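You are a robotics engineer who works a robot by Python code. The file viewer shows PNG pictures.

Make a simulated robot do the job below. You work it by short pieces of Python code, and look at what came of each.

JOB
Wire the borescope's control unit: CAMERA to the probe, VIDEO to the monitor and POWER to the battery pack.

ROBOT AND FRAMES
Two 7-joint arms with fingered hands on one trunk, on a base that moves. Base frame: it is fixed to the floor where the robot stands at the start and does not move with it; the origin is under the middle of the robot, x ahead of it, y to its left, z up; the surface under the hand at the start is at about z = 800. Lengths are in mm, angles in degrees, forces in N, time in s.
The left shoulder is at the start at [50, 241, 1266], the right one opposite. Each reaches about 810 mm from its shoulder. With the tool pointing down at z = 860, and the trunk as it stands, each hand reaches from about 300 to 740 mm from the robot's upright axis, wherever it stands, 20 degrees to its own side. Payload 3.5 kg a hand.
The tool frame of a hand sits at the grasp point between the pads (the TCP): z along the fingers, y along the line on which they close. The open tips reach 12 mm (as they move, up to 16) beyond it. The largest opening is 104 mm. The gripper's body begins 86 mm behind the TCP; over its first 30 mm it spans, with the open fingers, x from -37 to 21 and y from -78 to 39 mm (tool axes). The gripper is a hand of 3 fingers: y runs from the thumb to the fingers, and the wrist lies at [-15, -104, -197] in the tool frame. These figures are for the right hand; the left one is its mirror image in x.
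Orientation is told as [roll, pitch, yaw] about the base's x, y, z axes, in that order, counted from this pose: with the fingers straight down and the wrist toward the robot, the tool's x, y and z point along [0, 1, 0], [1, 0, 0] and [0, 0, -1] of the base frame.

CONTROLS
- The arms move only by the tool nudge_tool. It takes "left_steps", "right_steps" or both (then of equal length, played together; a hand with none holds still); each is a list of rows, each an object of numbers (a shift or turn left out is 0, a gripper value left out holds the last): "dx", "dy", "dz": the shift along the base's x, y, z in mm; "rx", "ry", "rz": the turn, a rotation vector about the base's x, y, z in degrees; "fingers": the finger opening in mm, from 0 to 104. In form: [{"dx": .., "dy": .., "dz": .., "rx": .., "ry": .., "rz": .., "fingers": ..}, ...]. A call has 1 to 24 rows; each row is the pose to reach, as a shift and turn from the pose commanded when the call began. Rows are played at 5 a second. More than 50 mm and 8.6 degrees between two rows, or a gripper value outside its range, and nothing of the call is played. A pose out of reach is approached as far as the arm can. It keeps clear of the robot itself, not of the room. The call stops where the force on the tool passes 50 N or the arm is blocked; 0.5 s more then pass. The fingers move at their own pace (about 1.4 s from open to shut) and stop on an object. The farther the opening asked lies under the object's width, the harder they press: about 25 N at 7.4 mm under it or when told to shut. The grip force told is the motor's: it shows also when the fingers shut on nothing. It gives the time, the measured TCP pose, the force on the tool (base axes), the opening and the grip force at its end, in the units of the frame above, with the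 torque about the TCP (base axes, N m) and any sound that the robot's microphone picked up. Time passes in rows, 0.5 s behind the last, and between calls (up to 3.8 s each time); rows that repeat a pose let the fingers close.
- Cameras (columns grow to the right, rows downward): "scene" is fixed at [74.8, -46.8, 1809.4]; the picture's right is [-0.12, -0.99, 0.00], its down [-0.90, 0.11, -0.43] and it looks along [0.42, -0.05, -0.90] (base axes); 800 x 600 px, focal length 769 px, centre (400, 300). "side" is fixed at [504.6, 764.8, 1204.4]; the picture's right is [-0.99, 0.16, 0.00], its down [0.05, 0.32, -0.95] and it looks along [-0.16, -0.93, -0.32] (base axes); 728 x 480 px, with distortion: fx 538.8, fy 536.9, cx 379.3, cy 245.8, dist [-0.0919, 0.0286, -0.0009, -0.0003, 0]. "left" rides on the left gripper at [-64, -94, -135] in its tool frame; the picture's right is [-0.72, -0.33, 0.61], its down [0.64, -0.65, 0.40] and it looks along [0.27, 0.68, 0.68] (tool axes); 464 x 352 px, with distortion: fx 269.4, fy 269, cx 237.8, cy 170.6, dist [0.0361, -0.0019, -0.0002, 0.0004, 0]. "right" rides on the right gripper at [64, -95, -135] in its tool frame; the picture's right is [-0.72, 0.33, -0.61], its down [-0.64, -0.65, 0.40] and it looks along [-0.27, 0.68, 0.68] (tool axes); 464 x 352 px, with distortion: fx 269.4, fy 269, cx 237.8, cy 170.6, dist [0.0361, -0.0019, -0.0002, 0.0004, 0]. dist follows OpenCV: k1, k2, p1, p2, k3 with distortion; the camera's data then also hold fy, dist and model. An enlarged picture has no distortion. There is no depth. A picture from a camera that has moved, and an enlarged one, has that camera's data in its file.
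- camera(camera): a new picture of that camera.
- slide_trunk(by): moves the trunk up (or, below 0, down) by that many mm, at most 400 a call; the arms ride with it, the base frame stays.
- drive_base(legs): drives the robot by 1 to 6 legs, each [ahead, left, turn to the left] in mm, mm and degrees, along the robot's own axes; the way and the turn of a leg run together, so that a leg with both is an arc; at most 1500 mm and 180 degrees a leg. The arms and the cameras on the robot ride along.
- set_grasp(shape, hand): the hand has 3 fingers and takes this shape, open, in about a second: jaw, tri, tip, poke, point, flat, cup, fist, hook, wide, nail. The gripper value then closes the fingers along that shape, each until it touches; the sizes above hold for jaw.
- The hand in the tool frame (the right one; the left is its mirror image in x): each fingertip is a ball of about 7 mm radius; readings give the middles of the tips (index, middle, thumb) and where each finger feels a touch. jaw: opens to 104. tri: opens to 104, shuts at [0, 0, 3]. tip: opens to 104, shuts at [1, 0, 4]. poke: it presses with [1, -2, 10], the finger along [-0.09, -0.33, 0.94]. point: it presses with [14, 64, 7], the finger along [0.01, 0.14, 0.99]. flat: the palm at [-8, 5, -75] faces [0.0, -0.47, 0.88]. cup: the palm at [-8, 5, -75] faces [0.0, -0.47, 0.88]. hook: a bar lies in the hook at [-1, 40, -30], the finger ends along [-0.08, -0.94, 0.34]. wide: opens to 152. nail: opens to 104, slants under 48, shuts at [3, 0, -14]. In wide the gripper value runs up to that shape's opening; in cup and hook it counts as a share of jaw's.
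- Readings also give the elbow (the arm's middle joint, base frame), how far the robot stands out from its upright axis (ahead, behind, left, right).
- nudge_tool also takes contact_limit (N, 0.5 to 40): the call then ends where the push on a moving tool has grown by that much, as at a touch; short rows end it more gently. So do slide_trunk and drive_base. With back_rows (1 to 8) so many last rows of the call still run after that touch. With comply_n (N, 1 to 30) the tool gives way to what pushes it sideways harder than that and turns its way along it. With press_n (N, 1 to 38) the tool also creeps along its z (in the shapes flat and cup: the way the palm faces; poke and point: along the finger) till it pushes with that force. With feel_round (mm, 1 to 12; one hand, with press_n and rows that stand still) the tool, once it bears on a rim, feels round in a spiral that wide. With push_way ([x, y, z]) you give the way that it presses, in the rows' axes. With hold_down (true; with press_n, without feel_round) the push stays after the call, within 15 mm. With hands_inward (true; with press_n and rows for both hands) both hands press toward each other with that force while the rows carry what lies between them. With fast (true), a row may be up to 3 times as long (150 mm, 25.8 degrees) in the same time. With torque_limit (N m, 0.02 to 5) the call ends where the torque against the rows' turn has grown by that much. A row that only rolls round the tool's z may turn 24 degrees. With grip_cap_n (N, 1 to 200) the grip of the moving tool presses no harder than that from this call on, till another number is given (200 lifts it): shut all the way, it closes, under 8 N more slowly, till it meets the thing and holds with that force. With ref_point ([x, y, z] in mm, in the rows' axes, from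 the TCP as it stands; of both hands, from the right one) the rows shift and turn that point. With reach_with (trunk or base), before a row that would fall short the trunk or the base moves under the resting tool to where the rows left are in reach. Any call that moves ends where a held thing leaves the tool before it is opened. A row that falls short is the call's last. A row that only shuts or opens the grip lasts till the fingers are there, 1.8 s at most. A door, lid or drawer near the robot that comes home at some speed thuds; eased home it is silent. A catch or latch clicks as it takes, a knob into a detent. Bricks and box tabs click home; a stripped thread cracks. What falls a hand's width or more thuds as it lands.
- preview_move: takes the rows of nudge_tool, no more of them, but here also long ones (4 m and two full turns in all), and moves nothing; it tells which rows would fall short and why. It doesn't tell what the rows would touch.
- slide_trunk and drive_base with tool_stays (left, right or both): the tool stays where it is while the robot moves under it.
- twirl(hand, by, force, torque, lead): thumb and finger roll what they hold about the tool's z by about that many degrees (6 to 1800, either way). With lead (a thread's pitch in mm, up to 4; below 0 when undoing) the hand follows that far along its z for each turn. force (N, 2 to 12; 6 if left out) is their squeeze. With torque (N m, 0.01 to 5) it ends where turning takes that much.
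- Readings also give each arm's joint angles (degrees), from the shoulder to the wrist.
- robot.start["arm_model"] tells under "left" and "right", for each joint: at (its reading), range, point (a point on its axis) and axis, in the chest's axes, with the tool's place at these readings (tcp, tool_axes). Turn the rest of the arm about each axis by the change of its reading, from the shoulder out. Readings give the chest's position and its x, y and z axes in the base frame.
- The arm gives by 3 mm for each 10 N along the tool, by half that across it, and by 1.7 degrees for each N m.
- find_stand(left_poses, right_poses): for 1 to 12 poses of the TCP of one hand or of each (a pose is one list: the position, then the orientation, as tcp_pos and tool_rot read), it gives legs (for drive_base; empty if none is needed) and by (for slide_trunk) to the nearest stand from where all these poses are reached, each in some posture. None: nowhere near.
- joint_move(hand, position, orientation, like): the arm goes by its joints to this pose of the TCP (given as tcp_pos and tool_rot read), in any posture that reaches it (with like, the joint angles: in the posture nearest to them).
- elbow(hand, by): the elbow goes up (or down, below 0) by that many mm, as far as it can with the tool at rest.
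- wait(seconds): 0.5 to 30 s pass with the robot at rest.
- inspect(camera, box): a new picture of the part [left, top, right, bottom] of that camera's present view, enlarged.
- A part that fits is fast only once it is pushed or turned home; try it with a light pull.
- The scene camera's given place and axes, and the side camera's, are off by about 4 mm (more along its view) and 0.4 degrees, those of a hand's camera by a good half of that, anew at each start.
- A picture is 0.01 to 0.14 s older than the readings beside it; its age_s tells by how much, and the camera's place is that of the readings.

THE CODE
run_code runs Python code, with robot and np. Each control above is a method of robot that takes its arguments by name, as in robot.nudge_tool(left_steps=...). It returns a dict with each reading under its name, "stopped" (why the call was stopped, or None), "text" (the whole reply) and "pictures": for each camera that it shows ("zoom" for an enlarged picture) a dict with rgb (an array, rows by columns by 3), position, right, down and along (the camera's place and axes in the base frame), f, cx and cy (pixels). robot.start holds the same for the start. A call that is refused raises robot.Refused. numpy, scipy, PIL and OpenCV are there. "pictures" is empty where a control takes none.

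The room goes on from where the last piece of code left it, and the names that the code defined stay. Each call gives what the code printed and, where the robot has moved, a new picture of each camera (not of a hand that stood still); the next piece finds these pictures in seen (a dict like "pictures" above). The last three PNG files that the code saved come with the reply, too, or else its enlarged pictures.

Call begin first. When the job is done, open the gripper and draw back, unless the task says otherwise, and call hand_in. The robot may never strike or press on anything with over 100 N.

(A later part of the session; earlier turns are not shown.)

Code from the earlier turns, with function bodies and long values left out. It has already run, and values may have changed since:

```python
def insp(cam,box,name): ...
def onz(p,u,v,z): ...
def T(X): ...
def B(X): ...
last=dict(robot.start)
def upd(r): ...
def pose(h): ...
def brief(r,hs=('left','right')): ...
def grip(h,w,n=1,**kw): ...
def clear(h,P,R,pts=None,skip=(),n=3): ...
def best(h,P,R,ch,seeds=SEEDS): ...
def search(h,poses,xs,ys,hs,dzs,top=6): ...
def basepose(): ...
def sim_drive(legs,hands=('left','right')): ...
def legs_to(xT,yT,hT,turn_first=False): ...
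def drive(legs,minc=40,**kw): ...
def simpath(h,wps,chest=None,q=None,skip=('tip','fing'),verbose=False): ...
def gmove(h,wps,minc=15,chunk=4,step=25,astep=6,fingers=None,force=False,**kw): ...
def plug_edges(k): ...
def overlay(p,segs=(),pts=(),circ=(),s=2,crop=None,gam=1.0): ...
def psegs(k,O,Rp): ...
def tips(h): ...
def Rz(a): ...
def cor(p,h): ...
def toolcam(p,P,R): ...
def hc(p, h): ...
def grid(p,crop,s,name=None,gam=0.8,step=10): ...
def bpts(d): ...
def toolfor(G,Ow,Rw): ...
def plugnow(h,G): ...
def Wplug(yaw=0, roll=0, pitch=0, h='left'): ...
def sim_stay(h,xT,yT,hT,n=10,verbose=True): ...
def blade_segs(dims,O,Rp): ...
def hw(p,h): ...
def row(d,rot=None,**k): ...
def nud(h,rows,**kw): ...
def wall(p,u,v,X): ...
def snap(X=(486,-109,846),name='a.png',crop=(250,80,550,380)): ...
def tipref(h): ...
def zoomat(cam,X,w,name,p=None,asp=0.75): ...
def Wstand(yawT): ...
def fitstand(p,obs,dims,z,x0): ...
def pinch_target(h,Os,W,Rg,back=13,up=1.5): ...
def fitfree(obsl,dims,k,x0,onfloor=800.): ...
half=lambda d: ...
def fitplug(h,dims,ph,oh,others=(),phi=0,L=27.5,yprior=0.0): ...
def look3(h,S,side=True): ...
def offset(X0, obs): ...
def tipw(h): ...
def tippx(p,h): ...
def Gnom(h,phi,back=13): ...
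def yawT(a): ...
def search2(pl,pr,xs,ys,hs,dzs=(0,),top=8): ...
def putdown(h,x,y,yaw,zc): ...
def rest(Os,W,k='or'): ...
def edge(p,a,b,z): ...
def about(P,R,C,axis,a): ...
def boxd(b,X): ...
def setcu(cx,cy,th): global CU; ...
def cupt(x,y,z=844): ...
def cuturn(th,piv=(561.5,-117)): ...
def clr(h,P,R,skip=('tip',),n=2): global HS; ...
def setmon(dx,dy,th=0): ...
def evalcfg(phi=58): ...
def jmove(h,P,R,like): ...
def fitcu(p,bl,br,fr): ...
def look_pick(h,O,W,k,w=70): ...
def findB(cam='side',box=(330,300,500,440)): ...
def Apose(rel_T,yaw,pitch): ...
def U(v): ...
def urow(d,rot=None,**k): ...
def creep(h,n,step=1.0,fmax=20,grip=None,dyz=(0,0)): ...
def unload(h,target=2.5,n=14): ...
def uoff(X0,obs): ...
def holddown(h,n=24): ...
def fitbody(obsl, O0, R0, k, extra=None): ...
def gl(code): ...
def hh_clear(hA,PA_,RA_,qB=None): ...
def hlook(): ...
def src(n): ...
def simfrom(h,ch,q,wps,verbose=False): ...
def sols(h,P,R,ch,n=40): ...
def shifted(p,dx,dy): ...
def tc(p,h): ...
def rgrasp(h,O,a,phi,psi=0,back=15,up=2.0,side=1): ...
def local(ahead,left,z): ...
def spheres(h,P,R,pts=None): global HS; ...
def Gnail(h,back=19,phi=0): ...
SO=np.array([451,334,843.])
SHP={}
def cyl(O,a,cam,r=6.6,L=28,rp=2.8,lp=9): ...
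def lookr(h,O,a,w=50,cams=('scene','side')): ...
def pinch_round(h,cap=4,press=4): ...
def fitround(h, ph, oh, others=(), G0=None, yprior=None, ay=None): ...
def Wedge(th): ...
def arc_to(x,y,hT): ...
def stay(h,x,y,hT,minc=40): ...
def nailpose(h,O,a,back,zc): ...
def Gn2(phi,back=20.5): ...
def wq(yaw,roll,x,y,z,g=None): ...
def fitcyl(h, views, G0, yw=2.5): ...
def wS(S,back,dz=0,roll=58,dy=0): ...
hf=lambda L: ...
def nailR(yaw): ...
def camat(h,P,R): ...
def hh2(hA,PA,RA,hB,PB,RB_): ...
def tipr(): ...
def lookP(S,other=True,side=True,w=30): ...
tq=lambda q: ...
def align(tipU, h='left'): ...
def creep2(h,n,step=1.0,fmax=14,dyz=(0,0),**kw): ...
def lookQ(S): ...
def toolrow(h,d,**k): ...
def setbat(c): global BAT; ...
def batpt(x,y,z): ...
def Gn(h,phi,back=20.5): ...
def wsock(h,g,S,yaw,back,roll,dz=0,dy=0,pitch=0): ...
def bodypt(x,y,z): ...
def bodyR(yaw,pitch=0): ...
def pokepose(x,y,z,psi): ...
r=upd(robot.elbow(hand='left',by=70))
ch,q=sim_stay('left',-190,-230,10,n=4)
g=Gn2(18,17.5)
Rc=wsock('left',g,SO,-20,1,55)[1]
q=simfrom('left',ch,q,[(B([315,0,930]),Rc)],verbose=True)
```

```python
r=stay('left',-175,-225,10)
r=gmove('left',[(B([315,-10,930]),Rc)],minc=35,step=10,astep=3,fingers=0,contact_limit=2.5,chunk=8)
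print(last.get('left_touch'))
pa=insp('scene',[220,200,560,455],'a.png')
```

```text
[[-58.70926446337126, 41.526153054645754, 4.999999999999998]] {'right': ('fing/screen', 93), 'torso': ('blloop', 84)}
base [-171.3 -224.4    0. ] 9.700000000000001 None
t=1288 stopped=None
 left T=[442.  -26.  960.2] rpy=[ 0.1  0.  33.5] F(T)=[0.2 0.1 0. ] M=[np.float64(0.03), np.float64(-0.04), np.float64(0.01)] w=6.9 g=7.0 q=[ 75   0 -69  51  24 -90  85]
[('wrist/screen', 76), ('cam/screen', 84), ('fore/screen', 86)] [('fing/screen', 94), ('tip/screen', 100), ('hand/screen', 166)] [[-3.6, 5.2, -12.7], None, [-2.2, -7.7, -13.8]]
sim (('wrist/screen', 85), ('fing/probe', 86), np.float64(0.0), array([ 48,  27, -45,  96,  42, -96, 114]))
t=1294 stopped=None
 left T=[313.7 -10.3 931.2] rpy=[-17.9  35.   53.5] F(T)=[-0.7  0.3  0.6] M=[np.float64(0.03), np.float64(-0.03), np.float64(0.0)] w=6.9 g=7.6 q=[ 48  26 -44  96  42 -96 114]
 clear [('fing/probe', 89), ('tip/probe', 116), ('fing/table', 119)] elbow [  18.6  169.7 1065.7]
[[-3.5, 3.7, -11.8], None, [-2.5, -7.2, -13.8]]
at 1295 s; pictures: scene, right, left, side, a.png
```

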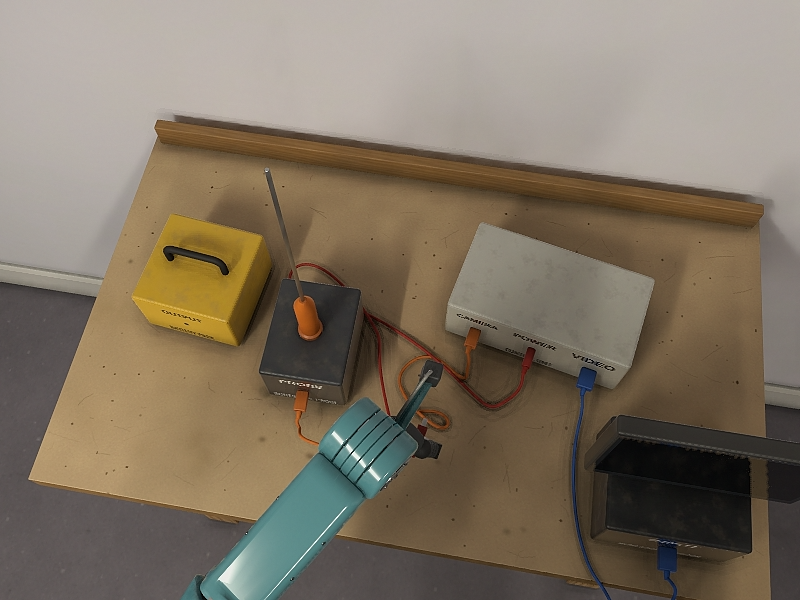

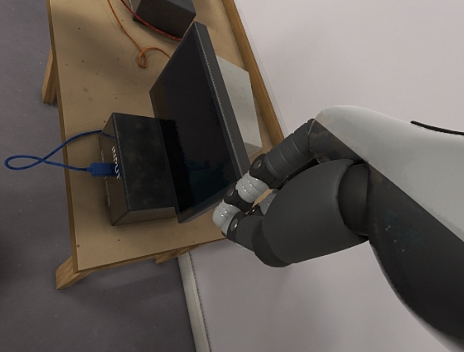

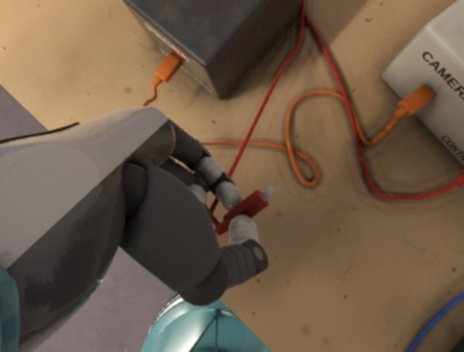

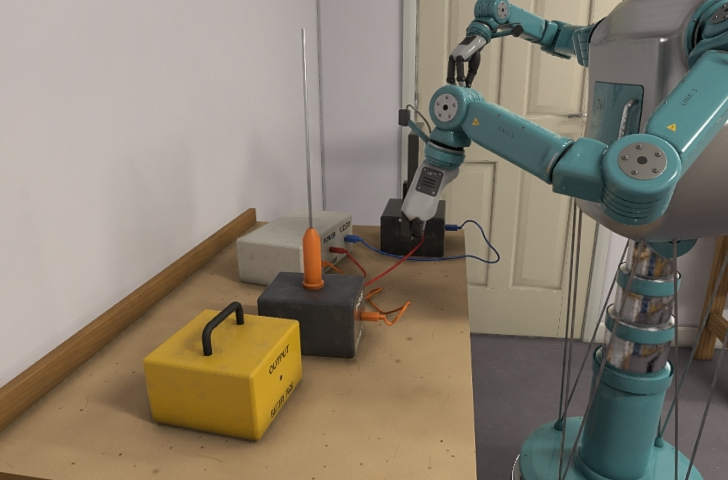

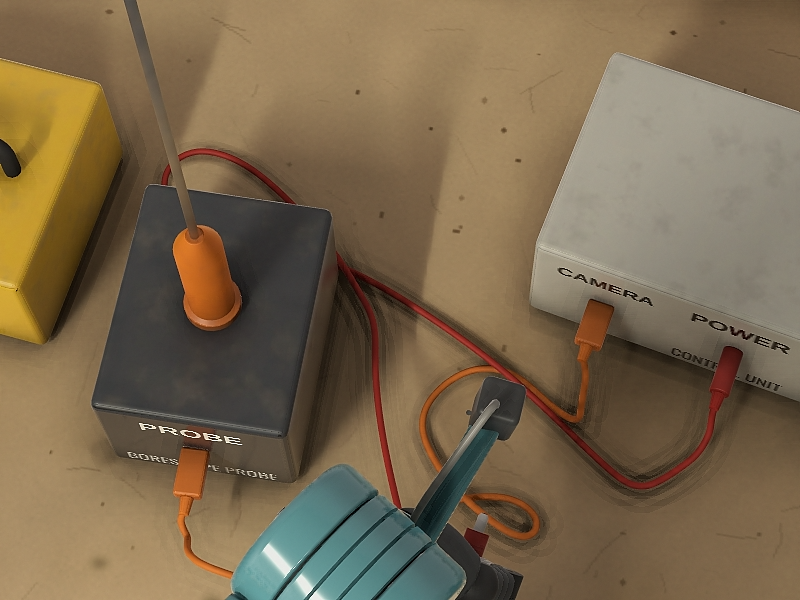

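```python
P,R=pose('left')
r=gmove('left',[(B([295,-10,900]),R)],minc=35,step=10,fingers=0,contact_limit=2.5)
p,hd=basepose(); p=T(p)
r=drive(arc_to(p[0],p[1]+130,hd+16.6),contact_limit=3); brief(last,('left',)); print(last.get('left_touch'))
pa=insp('scene',[180,200,520,455],'a.png')
```

```text
sim (('hand/probe', 116), ('fing/table', 87), np.float64(0.5), array([ 43,  28, -45,  99,  40, -93, 116]))
t=1296 stopped=None
 left T=[295.8 -10.2 899.5] rpy=[-17.9  35.   53.5] F(T)=[-0.7  0.3  0.2] M=[np.float64(0.02), np.float64(0.02), np.float64(-0.01)] w=6.9 g=7.0 q=[ 43  28 -45  98  40 -93 115]
 clear [('fing/table', 86), ('fing/probe', 88), ('tip/table', 98)] elbow [  -2.8  176.4 1051.2]
legs [[ 21.9 128.1   0. ]] {'left': ('fing/orpr', 47), 'right': ('fing/screen', 90), 'torso': ('blloop', 130)}
base [-177.6 -101.7    0. ] 10.000000000000002 None
t=1300 stopped=None
 left T=[296.1 117.2 897.7] rpy=[-17.8  35.2  53.5] F(T)=[ 0.6  0.3 -0.3] M=[np.float64(-0.01), np.float64(-0.02), np.float64(-0.03)] w=7.0 g=7.4 q=[ 43  28 -45  98  40 -93 115]
[[-3.1, 5.2, -13.5], None, [-3.1, -6.9, -13.7]]
at 1300 s; pictures: scene, right, left, side, a.png
```

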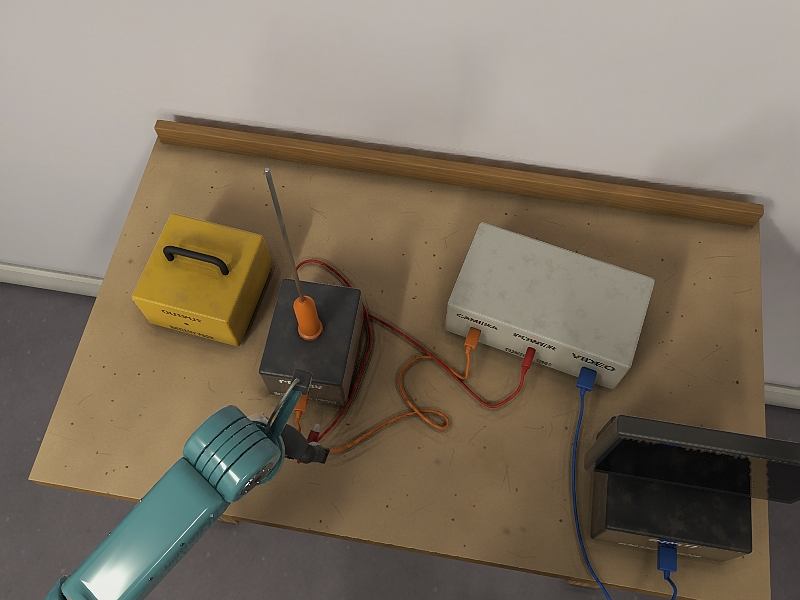

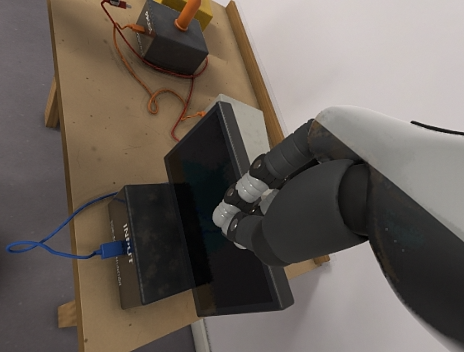

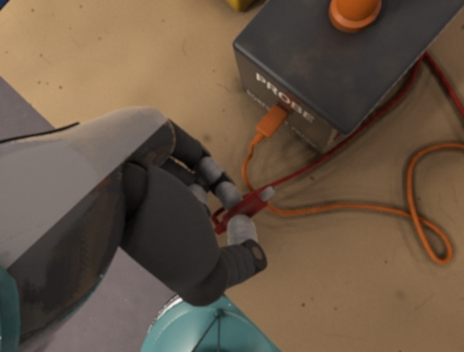

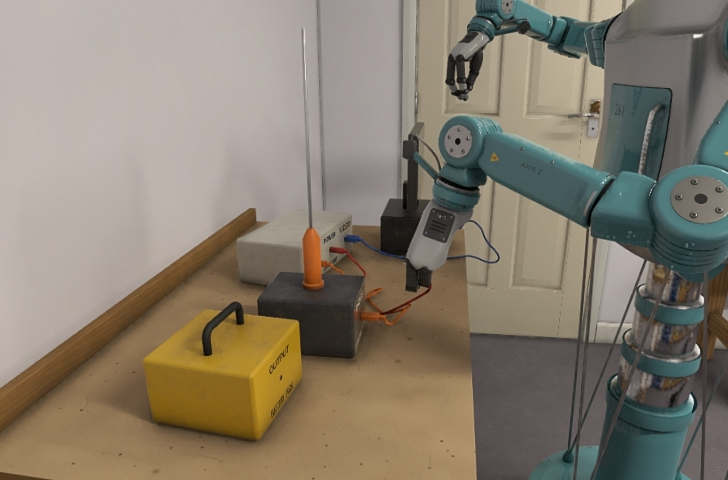

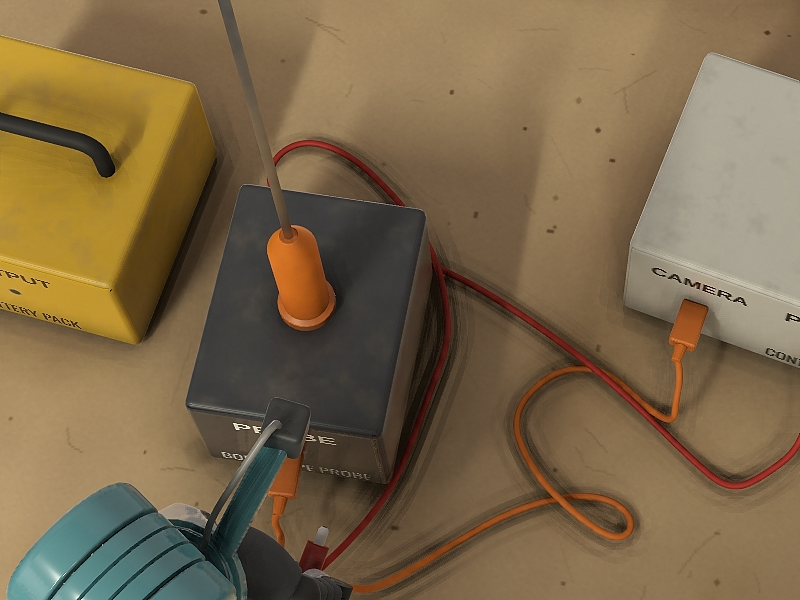

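```python
P,R=pose('left')
r=gmove('left',[(B([255,117,935]),R)],minc=35,step=8,fingers=0,contact_limit=2.5,chunk=8)
p,hd=basepose(); p=T(p)
r=drive(arc_to(p[0],p[1]+110,hd+16.6),contact_limit=3); brief(last,('left',)); print(last.get('left_touch'))
r=upd(robot.wait(seconds=1)); print(T(r['left_mean force']))
pa=insp('scene',[180,200,520,455],'a.png')
```

```text
sim (('hand/probe', 122), ('fing/orpr', 64), np.float64(0.0), array([  41,   32,  -42,  112,   43, -101,  120]))
t=1302 stopped=None
 left T=[253.9 117.  935.6] rpy=[-17.8  35.1  53.6] F(T)=[-0.1 -1.6 -0.1] M=[np.float64(0.0), np.float64(-0.01), np.float64(-0.01)] w=7.1 g=7.1 q=[  41   32  -42  112   42 -101  120]
 clear [('fing/orpr', 103), ('fing/probe', 117), ('tip/orpr', 117)] elbow [ -16.5  319.5 1050.1]
legs [[ 19.1 108.3   0. ]] {'left': ('fing/orpr', 103), 'right': ('fing/screen', 90), 'torso': ('blloop', 154)}
base [-173.8   14.3    0. ] 9.600000000000001 None
t=1305 stopped=None
 left T=[253.9 225.7 935.2] rpy=[-17.8  35.2  53.5] F(T)=[ 0.2  0.3 -0.1] M=[np.float64(0.0), np.float64(0.0), np.float64(-0.02)] w=7.2 g=6.5 q=[  41   32  -42  112   42 -101  120]
[[-2.6, 4.1, -12.2], None, [-3.0, -6.9, -14.1]]
[ 0.2  0.1 -0.2]
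at 1306 s; pictures: scene, right, left, side, a.png
```

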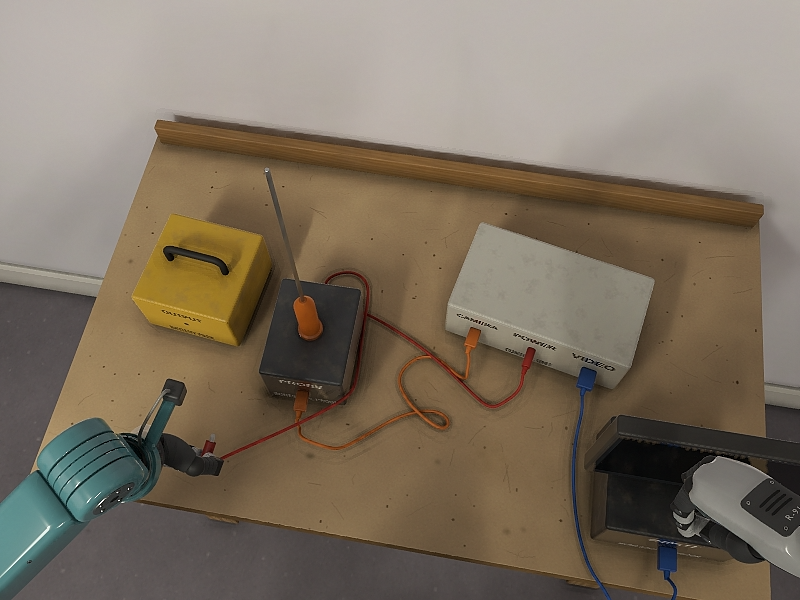

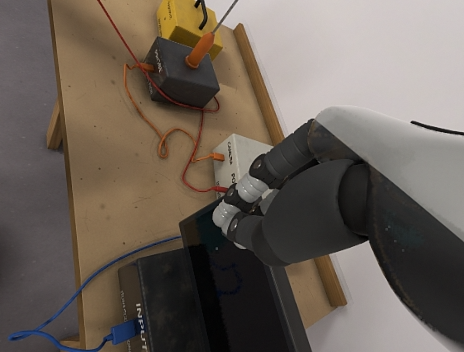

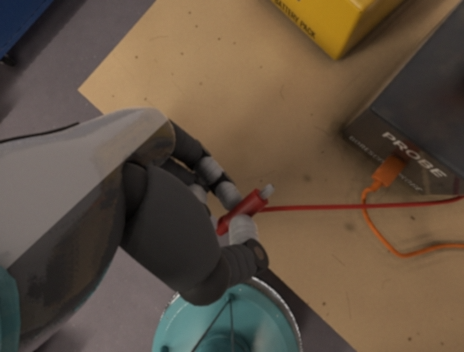

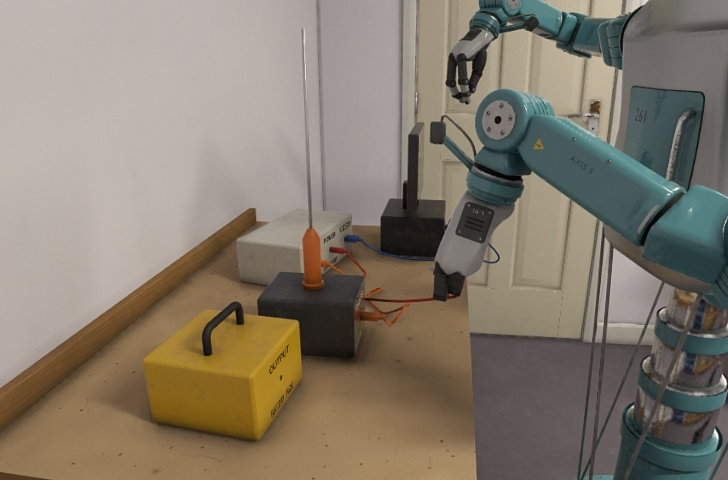

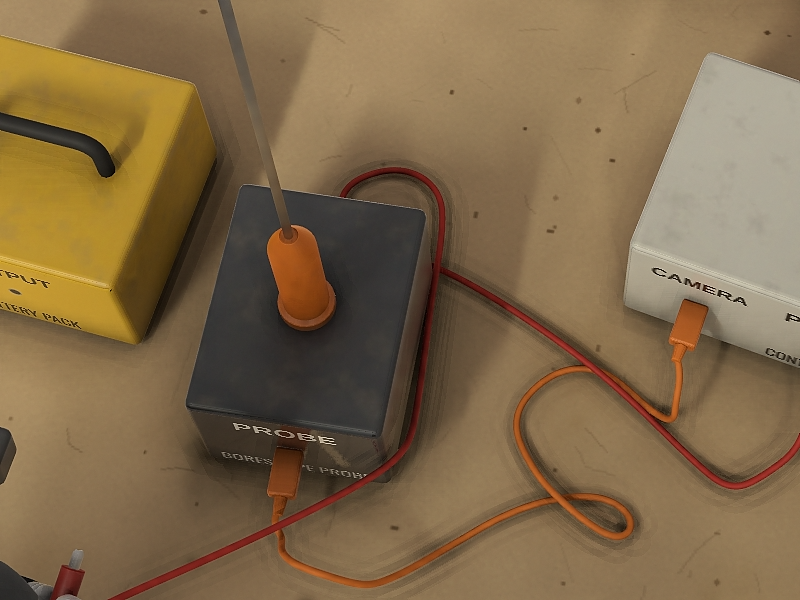

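```python
pl=upd(robot.camera(camera='left'))['pictures']['left']
for uv in [(8,62),(55,5)]:
    print([T(onz(pl,*uv,z)) for z in (0,100)])
ps=insp('scene',[0,250,250,437],'a.png')
pb=insp('left',[0,0,160,120],'b.png')
print(last['stands out'])
```

```text
[array([ -42. , 1545.8,    0. ]), array([ -13.4, 1427. ,  100. ])]
[array([ 302.7, 1561.7,    0. ]), array([ 300.3, 1441.5,  100. ])]
[497.0, 240.0, 459.0, 610.0]
at 1306 s; pictures: a.png, b.png
```

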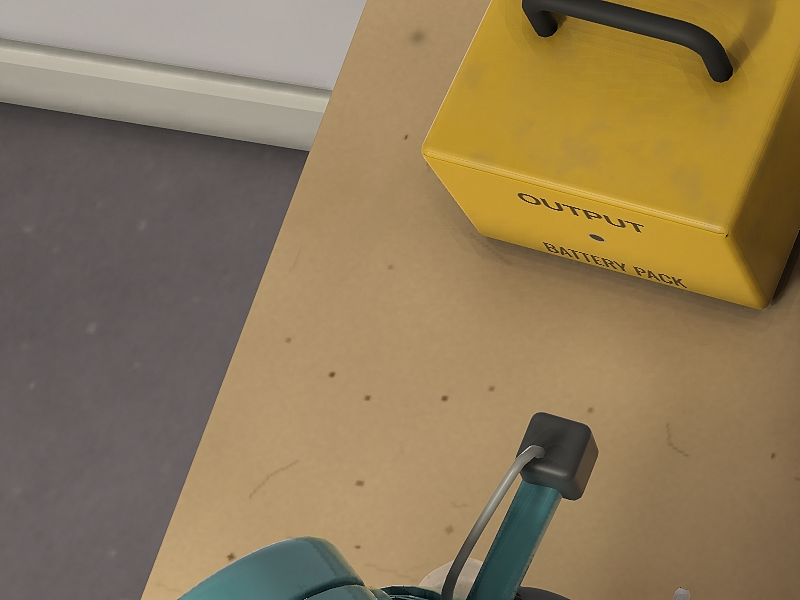

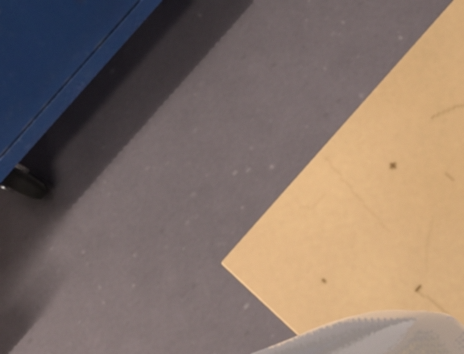

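```python
p,hd=basepose(); p=T(p)
r=drive(arc_to(p[0]+10,p[1]+105,hd+16.6),contact_limit=3); brief(last,('left',)); print(last.get('left_touch'))
r=upd(robot.wait(seconds=1)); print(T(r['left_mean force']))
pa=insp('scene',[120,200,460,455],'a.png')
```

```text
legs [[ 27.4 101.9   0. ]] {'left': ('fing/table', 123), 'right': ('fing/screen', 87), 'torso': ('blloop', 205)}
base [-166.9  116.1    0. ] 9.900000000000002 stopped in leg 1: the held thing left the tool; the commanded pose is now the measured one
t=1311 stopped=stopped in leg 1: the held thing left the tool; the commanded pose is now the measured one
 left T=[264.1 329.2 935.4] rpy=[-17.8  35.2  53.3] F(T)=[0.3 0.8 0.3] M=[np.float64(0.02), np.float64(0.02), np.float64(-0.02)] w=0.3 g=6.7 q=[  41   32  -42  112   42 -101  120]
[[-2.8, 3.7, -12.8], None, [-4.0, -7.0, -14.9]]
[0.  0.  0.2]
at 1312 s; pictures: scene, right, left, side, a.png
```

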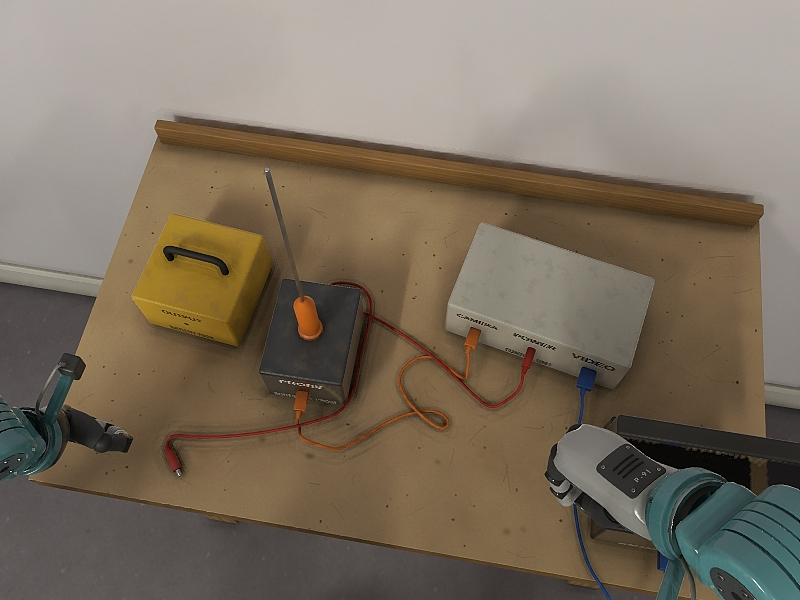

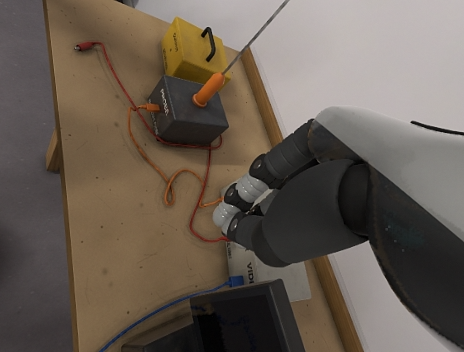

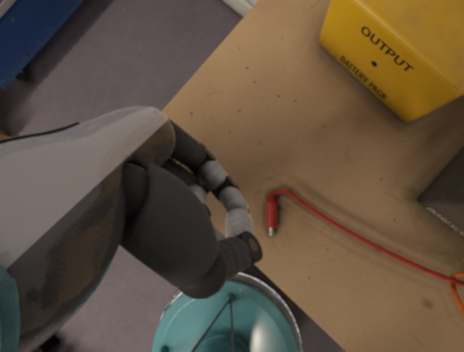

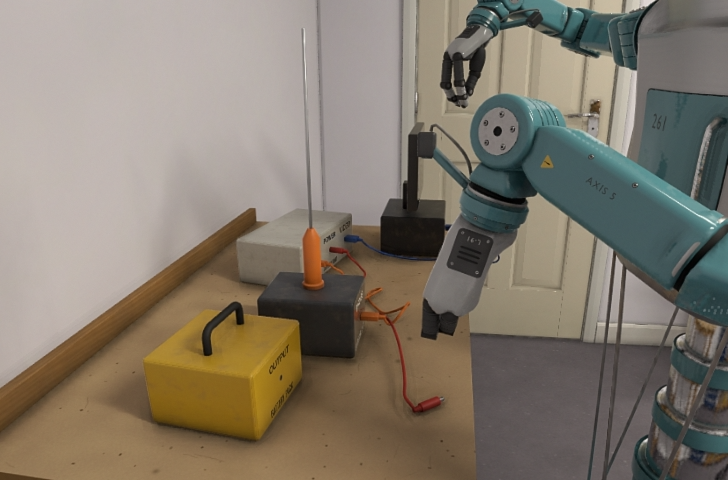

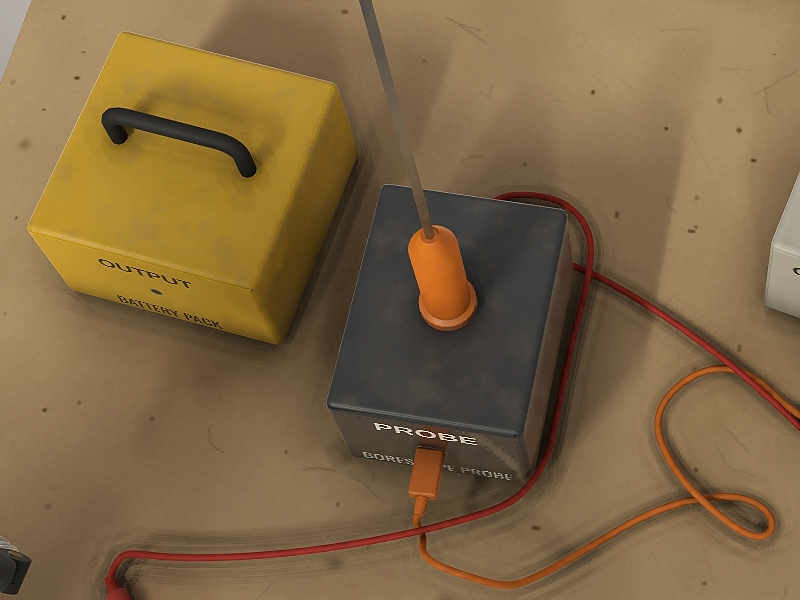

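```python
pa=insp('scene',[290,250,410,340],'a.png')
pb=insp('right',[130,100,260,200],'b.png')
pc=insp('side',[320,235,460,330],'c.png')
for uv in [(270,215),(330,205),(400,208),(480,240),(540,300),(555,380),(535,450),(600,480),(700,540)]:
    print(uv,[T(onz(pa,*uv,z))[:2] for z in (802,830,850)])
```

```text
(270, 215) [array([564.5, 159.6]), array([551.2, 154.5]), array([541.7, 150.8])]
(330, 205) [array([569.1, 147. ]), array([555.7, 142.3]), array([546.1, 138.9])]
(400, 208) [array([570.9, 131.7]), array([557.4, 127.4]), array([547.8, 124.3])]
(480, 240) [array([566.1, 113. ]), array([552.7, 109.2]), array([543.2, 106.5])]
(540, 300) [array([553.9,  97.4]), array([540.9,  94. ]), array([531.6,  91.6])]
(555, 380) [array([535.6,  90.7]), array([523.1,  87.5]), array([514.1,  85.3])]
(535, 450) [array([518.6,  92. ]), array([506.6,  88.8]), array([498. ,  86.5])]
(600, 480) [array([514.,  77.]), array([502.1,  74.2]), array([493.6,  72.2])]
(700, 540) [array([503.8,  53.5]), array([492.1,  51.4]), array([483.8,  49.9])]
at 1312 s; pictures: a.png, b.png, c.png
```

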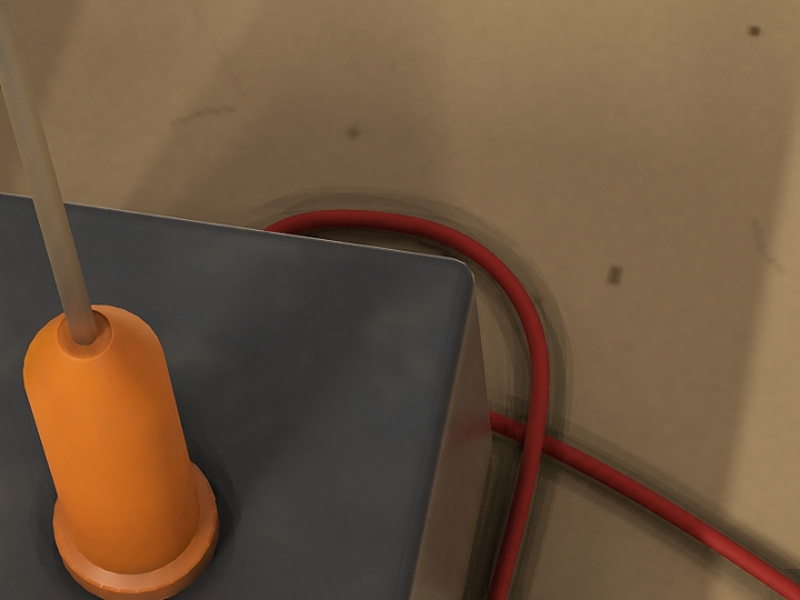

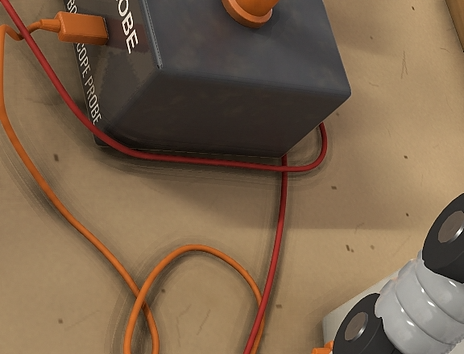

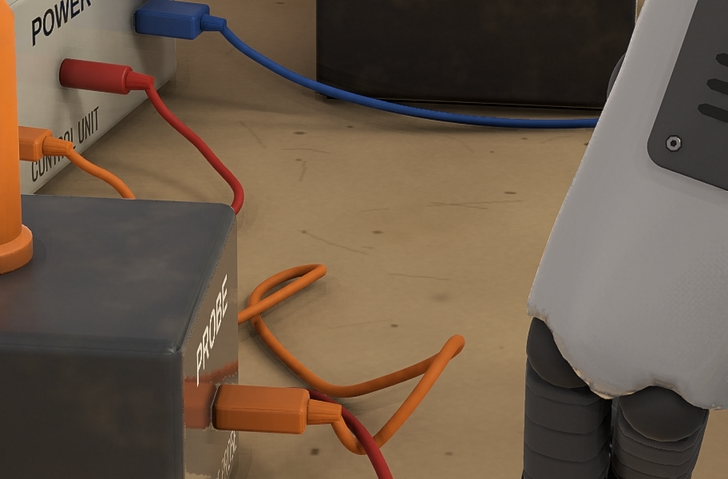

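```python
tipR=np.array([2.4,-0.2,3.1])
def pokeR(x,y,z,yw):
    R=yawT(yw); return B([x,y,z])-R@tipR,R
SHP['right']='tip'
ps=[pokeR(547,112,811,55),pokeR(548,35,811,55),pokeR(480,35,811,55)]
for p_ in ps: print(clear('right',*p_,skip=('tip',),n=4))
res=search('right',ps,[-110,-60],[0,60,120,180],[10,20,30],[0],top=8)
SHP.clear()
```

```text
[('fing/probe', 1), ('hand/probe', 9), ('fing/table', 17), ('cam/probe', 45)]
[('hand/cu', 10), ('fing/cu', 10), ('fing/table', 17), ('flange/cu', 33)]
[('fing/table', 17), ('fing/probe', 23), ('hand/cu', 32), ('fing/cu', 39)]
49 (-110, 180, 20, 0) (199, 'table') [(array([ 42,  21, -16,  51,  52, -57, -45]), ('fore/cu', 79), 131), (array([ 39,  28, -11,  51,  58, -60, -53]), ('fore/screen', 64), 153), (array([ 22,  33,  -9,  77,  57, -61, -40]), ('fore/screen', 49), 155)]
45 (-60, 180, 10, 0) (166, 'table') [(array([ 42,  14, -25,  56,  48, -58, -41]), ('fore/cu', 78), 98), (array([ 40,  21, -19,  57,  54, -61, -49]), ('fore/screen', 53), 122), (array([ 25,  27, -19,  81,  52, -63, -37]), ('fore/screen', 45), 127)]
41 (-110, 180, 30, 0) (197, 'table') [(array([ 27,  33,  -8,  67,  55, -58, -38]), ('elbow/screen', 75), 159), (array([ 22,  38,   0,  65,  63, -60, -48]), ('fore/screen', 51), 181), (array([  4,  40,   4,  86,  61, -58, -36]), ('fore/screen', 41), 176)]
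34 (-60, 180, 20, 0) (162, 'table') [(array([ 30,  26, -17,  71,  49, -59, -34]), ('elbow/screen', 60), 128), (array([ 26,  32, -10,  72,  57, -61, -43]), ('fore/screen', 37), 153), (array([ 11,  35,  -8,  91,  55, -60, -33]), ('fore/screen', 34), 159)]
32 (-110, 120, 20, 0) (199, 'table') [(array([ 47,  15, -20,  46,  48, -54, -40]), ('elbow/screen', 71), 113), (array([ 41,  23, -15,  51,  53, -58, -47]), ('fore/screen', 41), 136), (array([ 26,  28, -15,  77,  50, -60, -33]), ('fore/screen', 32), 135)]
30 (-60, 120, 10, 0) (166, 'table') [(array([ 46,   7, -27,  50,  43, -55, -37]), ('elbow/screen', 60), 79), (array([ 42,  15, -23,  56,  50, -59, -43]), ('fore/screen', 30), 104), (array([ 28,  21, -23,  80,  45, -62, -31]), ('fore/screen', 30), 101)]
25 (-60, 180, 30, 0) (160, 'table') [(array([ 63,  62, -95,  83,  77, -18,   1]), ('elbow/screen', 44), 252), (array([ 57,  70, -91,  82, 104, -17, -31]), ('fore/screen', 38), 268), (array([ 58,  77, -99,  99,  57, -11,  17]), ('fore/screen', 25), 231)]
20 (-110, 120, 30, 0) (197, 'table') [(array([ 33,  28, -13,  64,  49, -57, -32]), ('elbow/screen', 49), 141), (array([ 26,  34,  -6,  66,  57, -58, -40]), ('fore/screen', 26), 164), (array([ 11,  37,  -4,  87,  53, -58, -28]), ('fore/screen', 20), 165)]
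at 1312 s; pictures: none, as the robot has not moved
```

```python
SHP['right']='tip'
ps=[pokeR(550,111,811,50),pokeR(550,45,811,45),pokeR(490,40,811,40)]
for p_ in ps: print(clear('right',*p_,skip=('tip',),n=5))
res=search('right',ps,[-140,-100,-60],[180,230,280,330],[5,15,25],[0],top=10)
SHP.clear()
```

```text
[('fing/probe', 2), ('hand/probe', 11), ('fing/table', 17), ('cam/probe', 42), ('cam/phandle', 42)]
[('hand/cu', 15), ('fing/table', 17), ('fing/cu', 22), ('flange/cu', 33), ('fing/probe', 38)]
[('fing/table', 17), ('fing/probe', 22), ('hand/cu', 34), ('fing/cu', 37), ('hand/probe', 41)]
76 (-140, 230, 25, 0) (221, 'table') [(array([ 42,  35, -25,  49,  68, -51, -43]), ('fore/cu', 80), 176), (array([ 37,  41, -21,  50,  72, -50, -44]), ('fore/cu', 76), 194), (array([ 16,  38,   0,  76,  54, -56, -29]), ('fore/screen', 83), 177)]
76 (-140, 280, 25, 0) (221, 'table') [(array([ 40,  39, -23,  46,  74, -52, -51]), ('fore/cu', 80), 189), (array([ 37,  44, -19,  44,  78, -51, -54]), ('fore/cu', 76), 204), (array([ 13,  41,   5,  72,  60, -56, -37]), ('fore/screen', 98), 186)]
76 (-100, 230, 15, 0) (193, 'table') [(array([ 45,  26, -31,  50,  62, -52, -40]), ('fore/cu', 80), 146), (array([ 42,  32, -27,  53,  65, -51, -41]), ('fore/cu', 76), 165), (array([ 22,  31, -11,  78,  49, -58, -27]), ('fore/screen', 80), 149)]
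76 (-100, 280, 15, 0) (193, 'table') [(array([ 44,  31, -29,  50,  67, -53, -47]), ('fore/cu', 80), 161), (array([ 41,  36, -25,  49,  71, -53, -49]), ('fore/cu', 76), 178), (array([ 20,  35,  -6,  75,  55, -58, -34]), ('fore/screen', 95), 164)]
76 (-100, 280, 25, 0) (190, 'table') [(array([ 28,  45, -21,  65,  72, -50, -39]), ('fore/cu', 80), 203), (array([ 23,  50, -17,  63,  78, -48, -42]), ('fore/cu', 76), 220), (array([  2,  41,   8,  84,  59, -55, -31]), ('fore/screen', 88), 180)]
76 (-100, 330, 25, 0) (190, 'table') [(array([ 26,  48, -18,  61,  79, -51, -48]), ('fore/cu', 80), 215), (array([ 22,  52, -14,  56,  86, -50, -53]), ('fore/cu', 76), 228), (array([  0,  43,  14,  79,  66, -56, -41]), ('fore/cu', 102), 188)]
76 (-60, 230, 5, 0) (169, 'table') [(array([ 48,  17, -36,  50,  58, -52, -39]), ('fore/cu', 80), 115), (array([ 42,  18, -20,  54,  51, -58, -43]), ('fore/cu', 76), 117), (array([ 27,  24, -18,  79,  44, -60, -27]), ('fore/screen', 81), 116)]
76 (-60, 280, 5, 0) (169, 'table') [(array([ 47,  22, -34,  50,  63, -54, -45]), ('fore/cu', 80), 131), (array([ 45,  27, -31,  51,  66, -54, -47]), ('fore/cu', 76), 150), (array([ 26,  28, -15,  76,  51, -60, -34]), ('fore/screen', 95), 136)]
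76 (-60, 280, 15, 0) (164, 'table') [(array([ 34,  36, -28,  67,  64, -53, -36]), ('fore/cu', 80), 172), (array([ 27,  33,  -7,  66,  58, -60, -44]), ('fore/cu', 76), 161), (array([ 11,  37,  -3,  87,  54, -58, -29]), ('fore/screen', 85), 166)]
76 (-60, 280, 25, 0) (161, 'table') [(array([ 15,  38,  -2,  78,  59, -59, -37]), ('fore/cu', 80), 175), (array([  9,  41,   6,  76,  63, -58, -40]), ('fore/cu', 76), 184), (array([ -8,  42,  11,  94,  58, -53, -26]), ('fore/screen', 78), 178)]
at 1312 s; pictures: none, as the robot has not moved
```

```python
r=grip('left',24,3)
P,R=pose('left'); r=gmove('left',[(P+B([20,0,50]),R)],minc=40)
r=drive(arc_to(-100,250,15))
r=upd(robot.set_grasp(shape='poke',hand='right')); brief(r)
SHP['right']='tip'
print(simpath('right',[(B([420,20,1080]),yawT(45)),pokeR(550,60,960,48)],verbose=True))
```

```text
sim (('cam/rod', 200), ('fing/table', 139), np.float64(0.0), array([  49,   29,  -40,  110,   47, -107,  120]))
t=1314 stopped=None
 left T=[282.2 328.1 985.4] rpy=[-17.8  35.1  53.5] F(T)=[ 0.2 -0.3 -0.3] M=[np.float64(0.01), np.float64(-0.01), np.float64(-0.03)] w=25.4 g=0.0 q=[  52   32  -45  110   50 -105  123]
 clear [('fing/table', 173), ('fing/bat', 174), ('tip/table', 185)] elbow [  22.7  543.5 1086.3]
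legs [[ 94.3 116.3   5.1]] {'left': ('fing/bat', 165), 'right': ('tip/screen', 100), 'torso': ('table', 183)}
base [-102.5  251.     0. ] 15.000000000000002 None
t=1317 stopped=None
 left T=[329.3 503.8 983.8] rpy=[-17.9  35.2  58.5] F(T)=[-0.2  0.4 -0.1] M=[np.float64(0.03), np.float64(0.01), np.float64(0.01)] w=25.4 g=0.0 q=[  51   32  -44  110   50 -105  123]
 right T=[ 327.    22.4 1140.1] rpy=[ 0.  -0.1 33.1] F(T)=[-0.7  0.4 -0.2] M=[np.float64(-0.04), np.float64(0.0), np.float64(0.01)] w=0.2 g=0.1 q=[ 78  98 -55 132 103 -64   2]
[ 345.6   21.9 1128.1] [ 76  96 -57 130 100 -63   2] 0 ('hand/rod', 142) ('fing/rod', 124) [  92.1 -259.4 1271.8]
[ 364.2   21.4 1116.1] [ 75  93 -58 126  97 -62   2] 0 ('hand/rod', 132) ('fing/rod', 112) [ 104.8 -256.  1266.5]
[ 382.8   20.9 1104. ] [ 74  90 -59 123  94 -61   1] 0 ('hand/rod', 123) ('fing/rod', 103) [ 117.4 -251.9 1260.6]
[ 401.4   20.5 1092. ] [ 73  88 -60 120  92 -60   1] 0 ('hand/rod', 116) ('fing/rod', 95) [ 129.9 -247.1 1254.2]
[ 420.   20. 1080.] [ 72  85 -61 116  90 -59   1] 0 ('hand/rod', 111) ('fing/rod', 91) [ 142.2 -241.6 1247.4]
[ 436.5   24.8 1065.4] [ 71  82 -62 112  89 -58  -1] 0 ('hand/rod', 104) ('fing/rod', 85) [ 156.1 -234.3 1239.1]
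[ 453.    29.6 1050.8] [ 70  78 -63 108  88 -57  -3] 0 ('hand/rod', 98) ('fing/rod', 80) [ 169.6 -226.1 1230.6]
[ 469.5   34.5 1036.2] [ 69  75 -64 104  87 -56  -5] 0 ('hand/rod', 94) ('fing/rod', 79) [ 182.6 -216.8 1221.9]
[ 486.    39.3 1021.5] [ 69  72 -64  99  87 -55  -7] 0 ('hand/rod', 92) ('fing/rod', 80) [ 195.2 -206.4 1213.2]
[ 502.4   44.1 1006.9] [ 69  68 -65  94  86 -54 -10] 0 ('hand/rod', 93) ('fing/rod', 84) [ 207.4 -194.9 1204.6]
[518.9  48.9 992.3] [ 68  64 -65  89  87 -54 -13] 0 ('fore/screen', 90) ('fing/rod', 91) [ 219.3 -182.1 1196. ]
[535.4  53.7 977.7] [ 68  61 -66  83  87 -53 -17] 0 ('elbow/screen', 81) ('tip/probe', 88) [ 230.9 -167.8 1187.6]
[551.9  58.5 963.1] [ 68  57 -66  76  88 -52 -21] 0 ('elbow/screen', 72) ('tip/probe', 78) [ 242.3 -151.6 1179.6]
(('elbow/screen', 72), ('tip/probe', 78), np.float64(0.0), array([ 68,  57, -66,  76,  88, -52, -21]))
at 1317 s; pictures: scene, right, left, side
```

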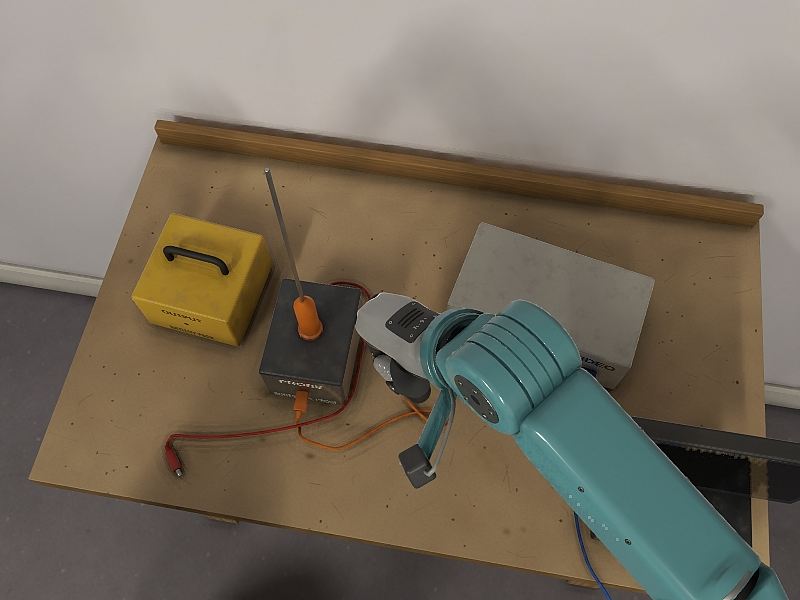

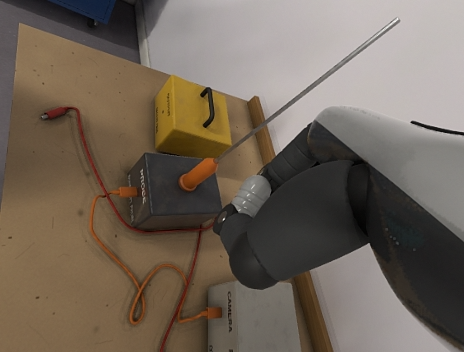

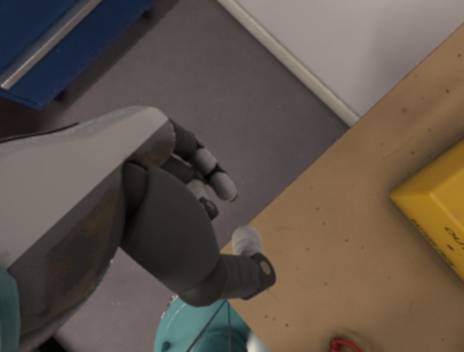

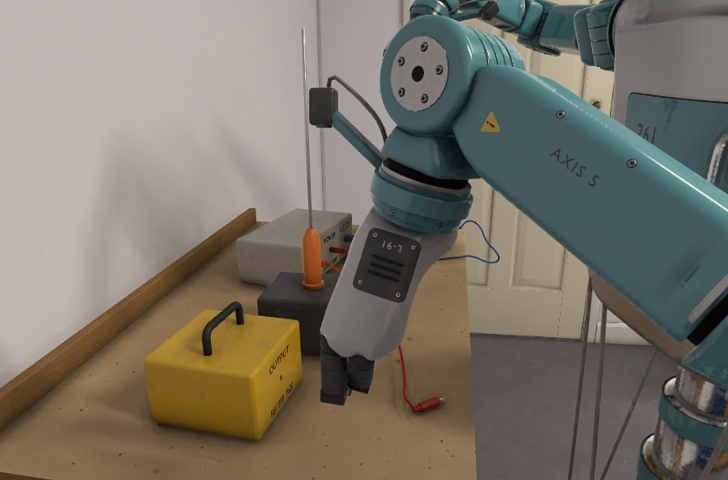

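```python
r=gmove('right',[(B([420,20,1080]),yawT(45)),pokeR(550,60,960,48),pokeR(556,95,915,50)],minc=35)
print(last['right_fingertips'])
print(simpath('right',[pokeR(551,111,880,50),pokeR(550,111,811,50),pokeR(550,45,811,45),pokeR(490,40,811,40)]))
pr=zoomat('right',B([548,115,810]),170,'a.png'); qr=hw(pr,'right')
mk=[(B([550,111,802]),7),(B([523,104,800]),2),(B([523,104,889]),2)]
overlay(qr,[],circ=tips('right')+mk,gam=0.7).save('a.png')
```

```text
sim (('elbow/screen', 63), ('tip/probe', 34), np.float64(0.5), array([ 66,  50, -67,  70,  86, -48, -23]))
t=1323 stopped=None
 right T=[557.7  93.  918.2] rpy=[ 0.1 -0.1 33.7] F(T)=[-0.4  0.7  0.3] M=[np.float64(0.01), np.float64(-0.03), np.float64(0.03)] w=0.2 g=0.2 q=[ 64  49 -65  69  86 -49 -24]
 clear [('tip/probe', 34), ('fing/probe', 48), ('elbow/screen', 64)] elbow [ 254.8 -117.5 1156.3]
[[2.1, 0.9, 3.1], [-8.5, -4.2, -46.7], [6.1, -2.6, -41.2]]
(('hand/probe', 11), ('fing/probe', 1), np.float64(0.4), array([ 48,  58, -69,  80,  74, -30,  -7]))
at 1323 s; pictures: scene, right, side, a.png
```

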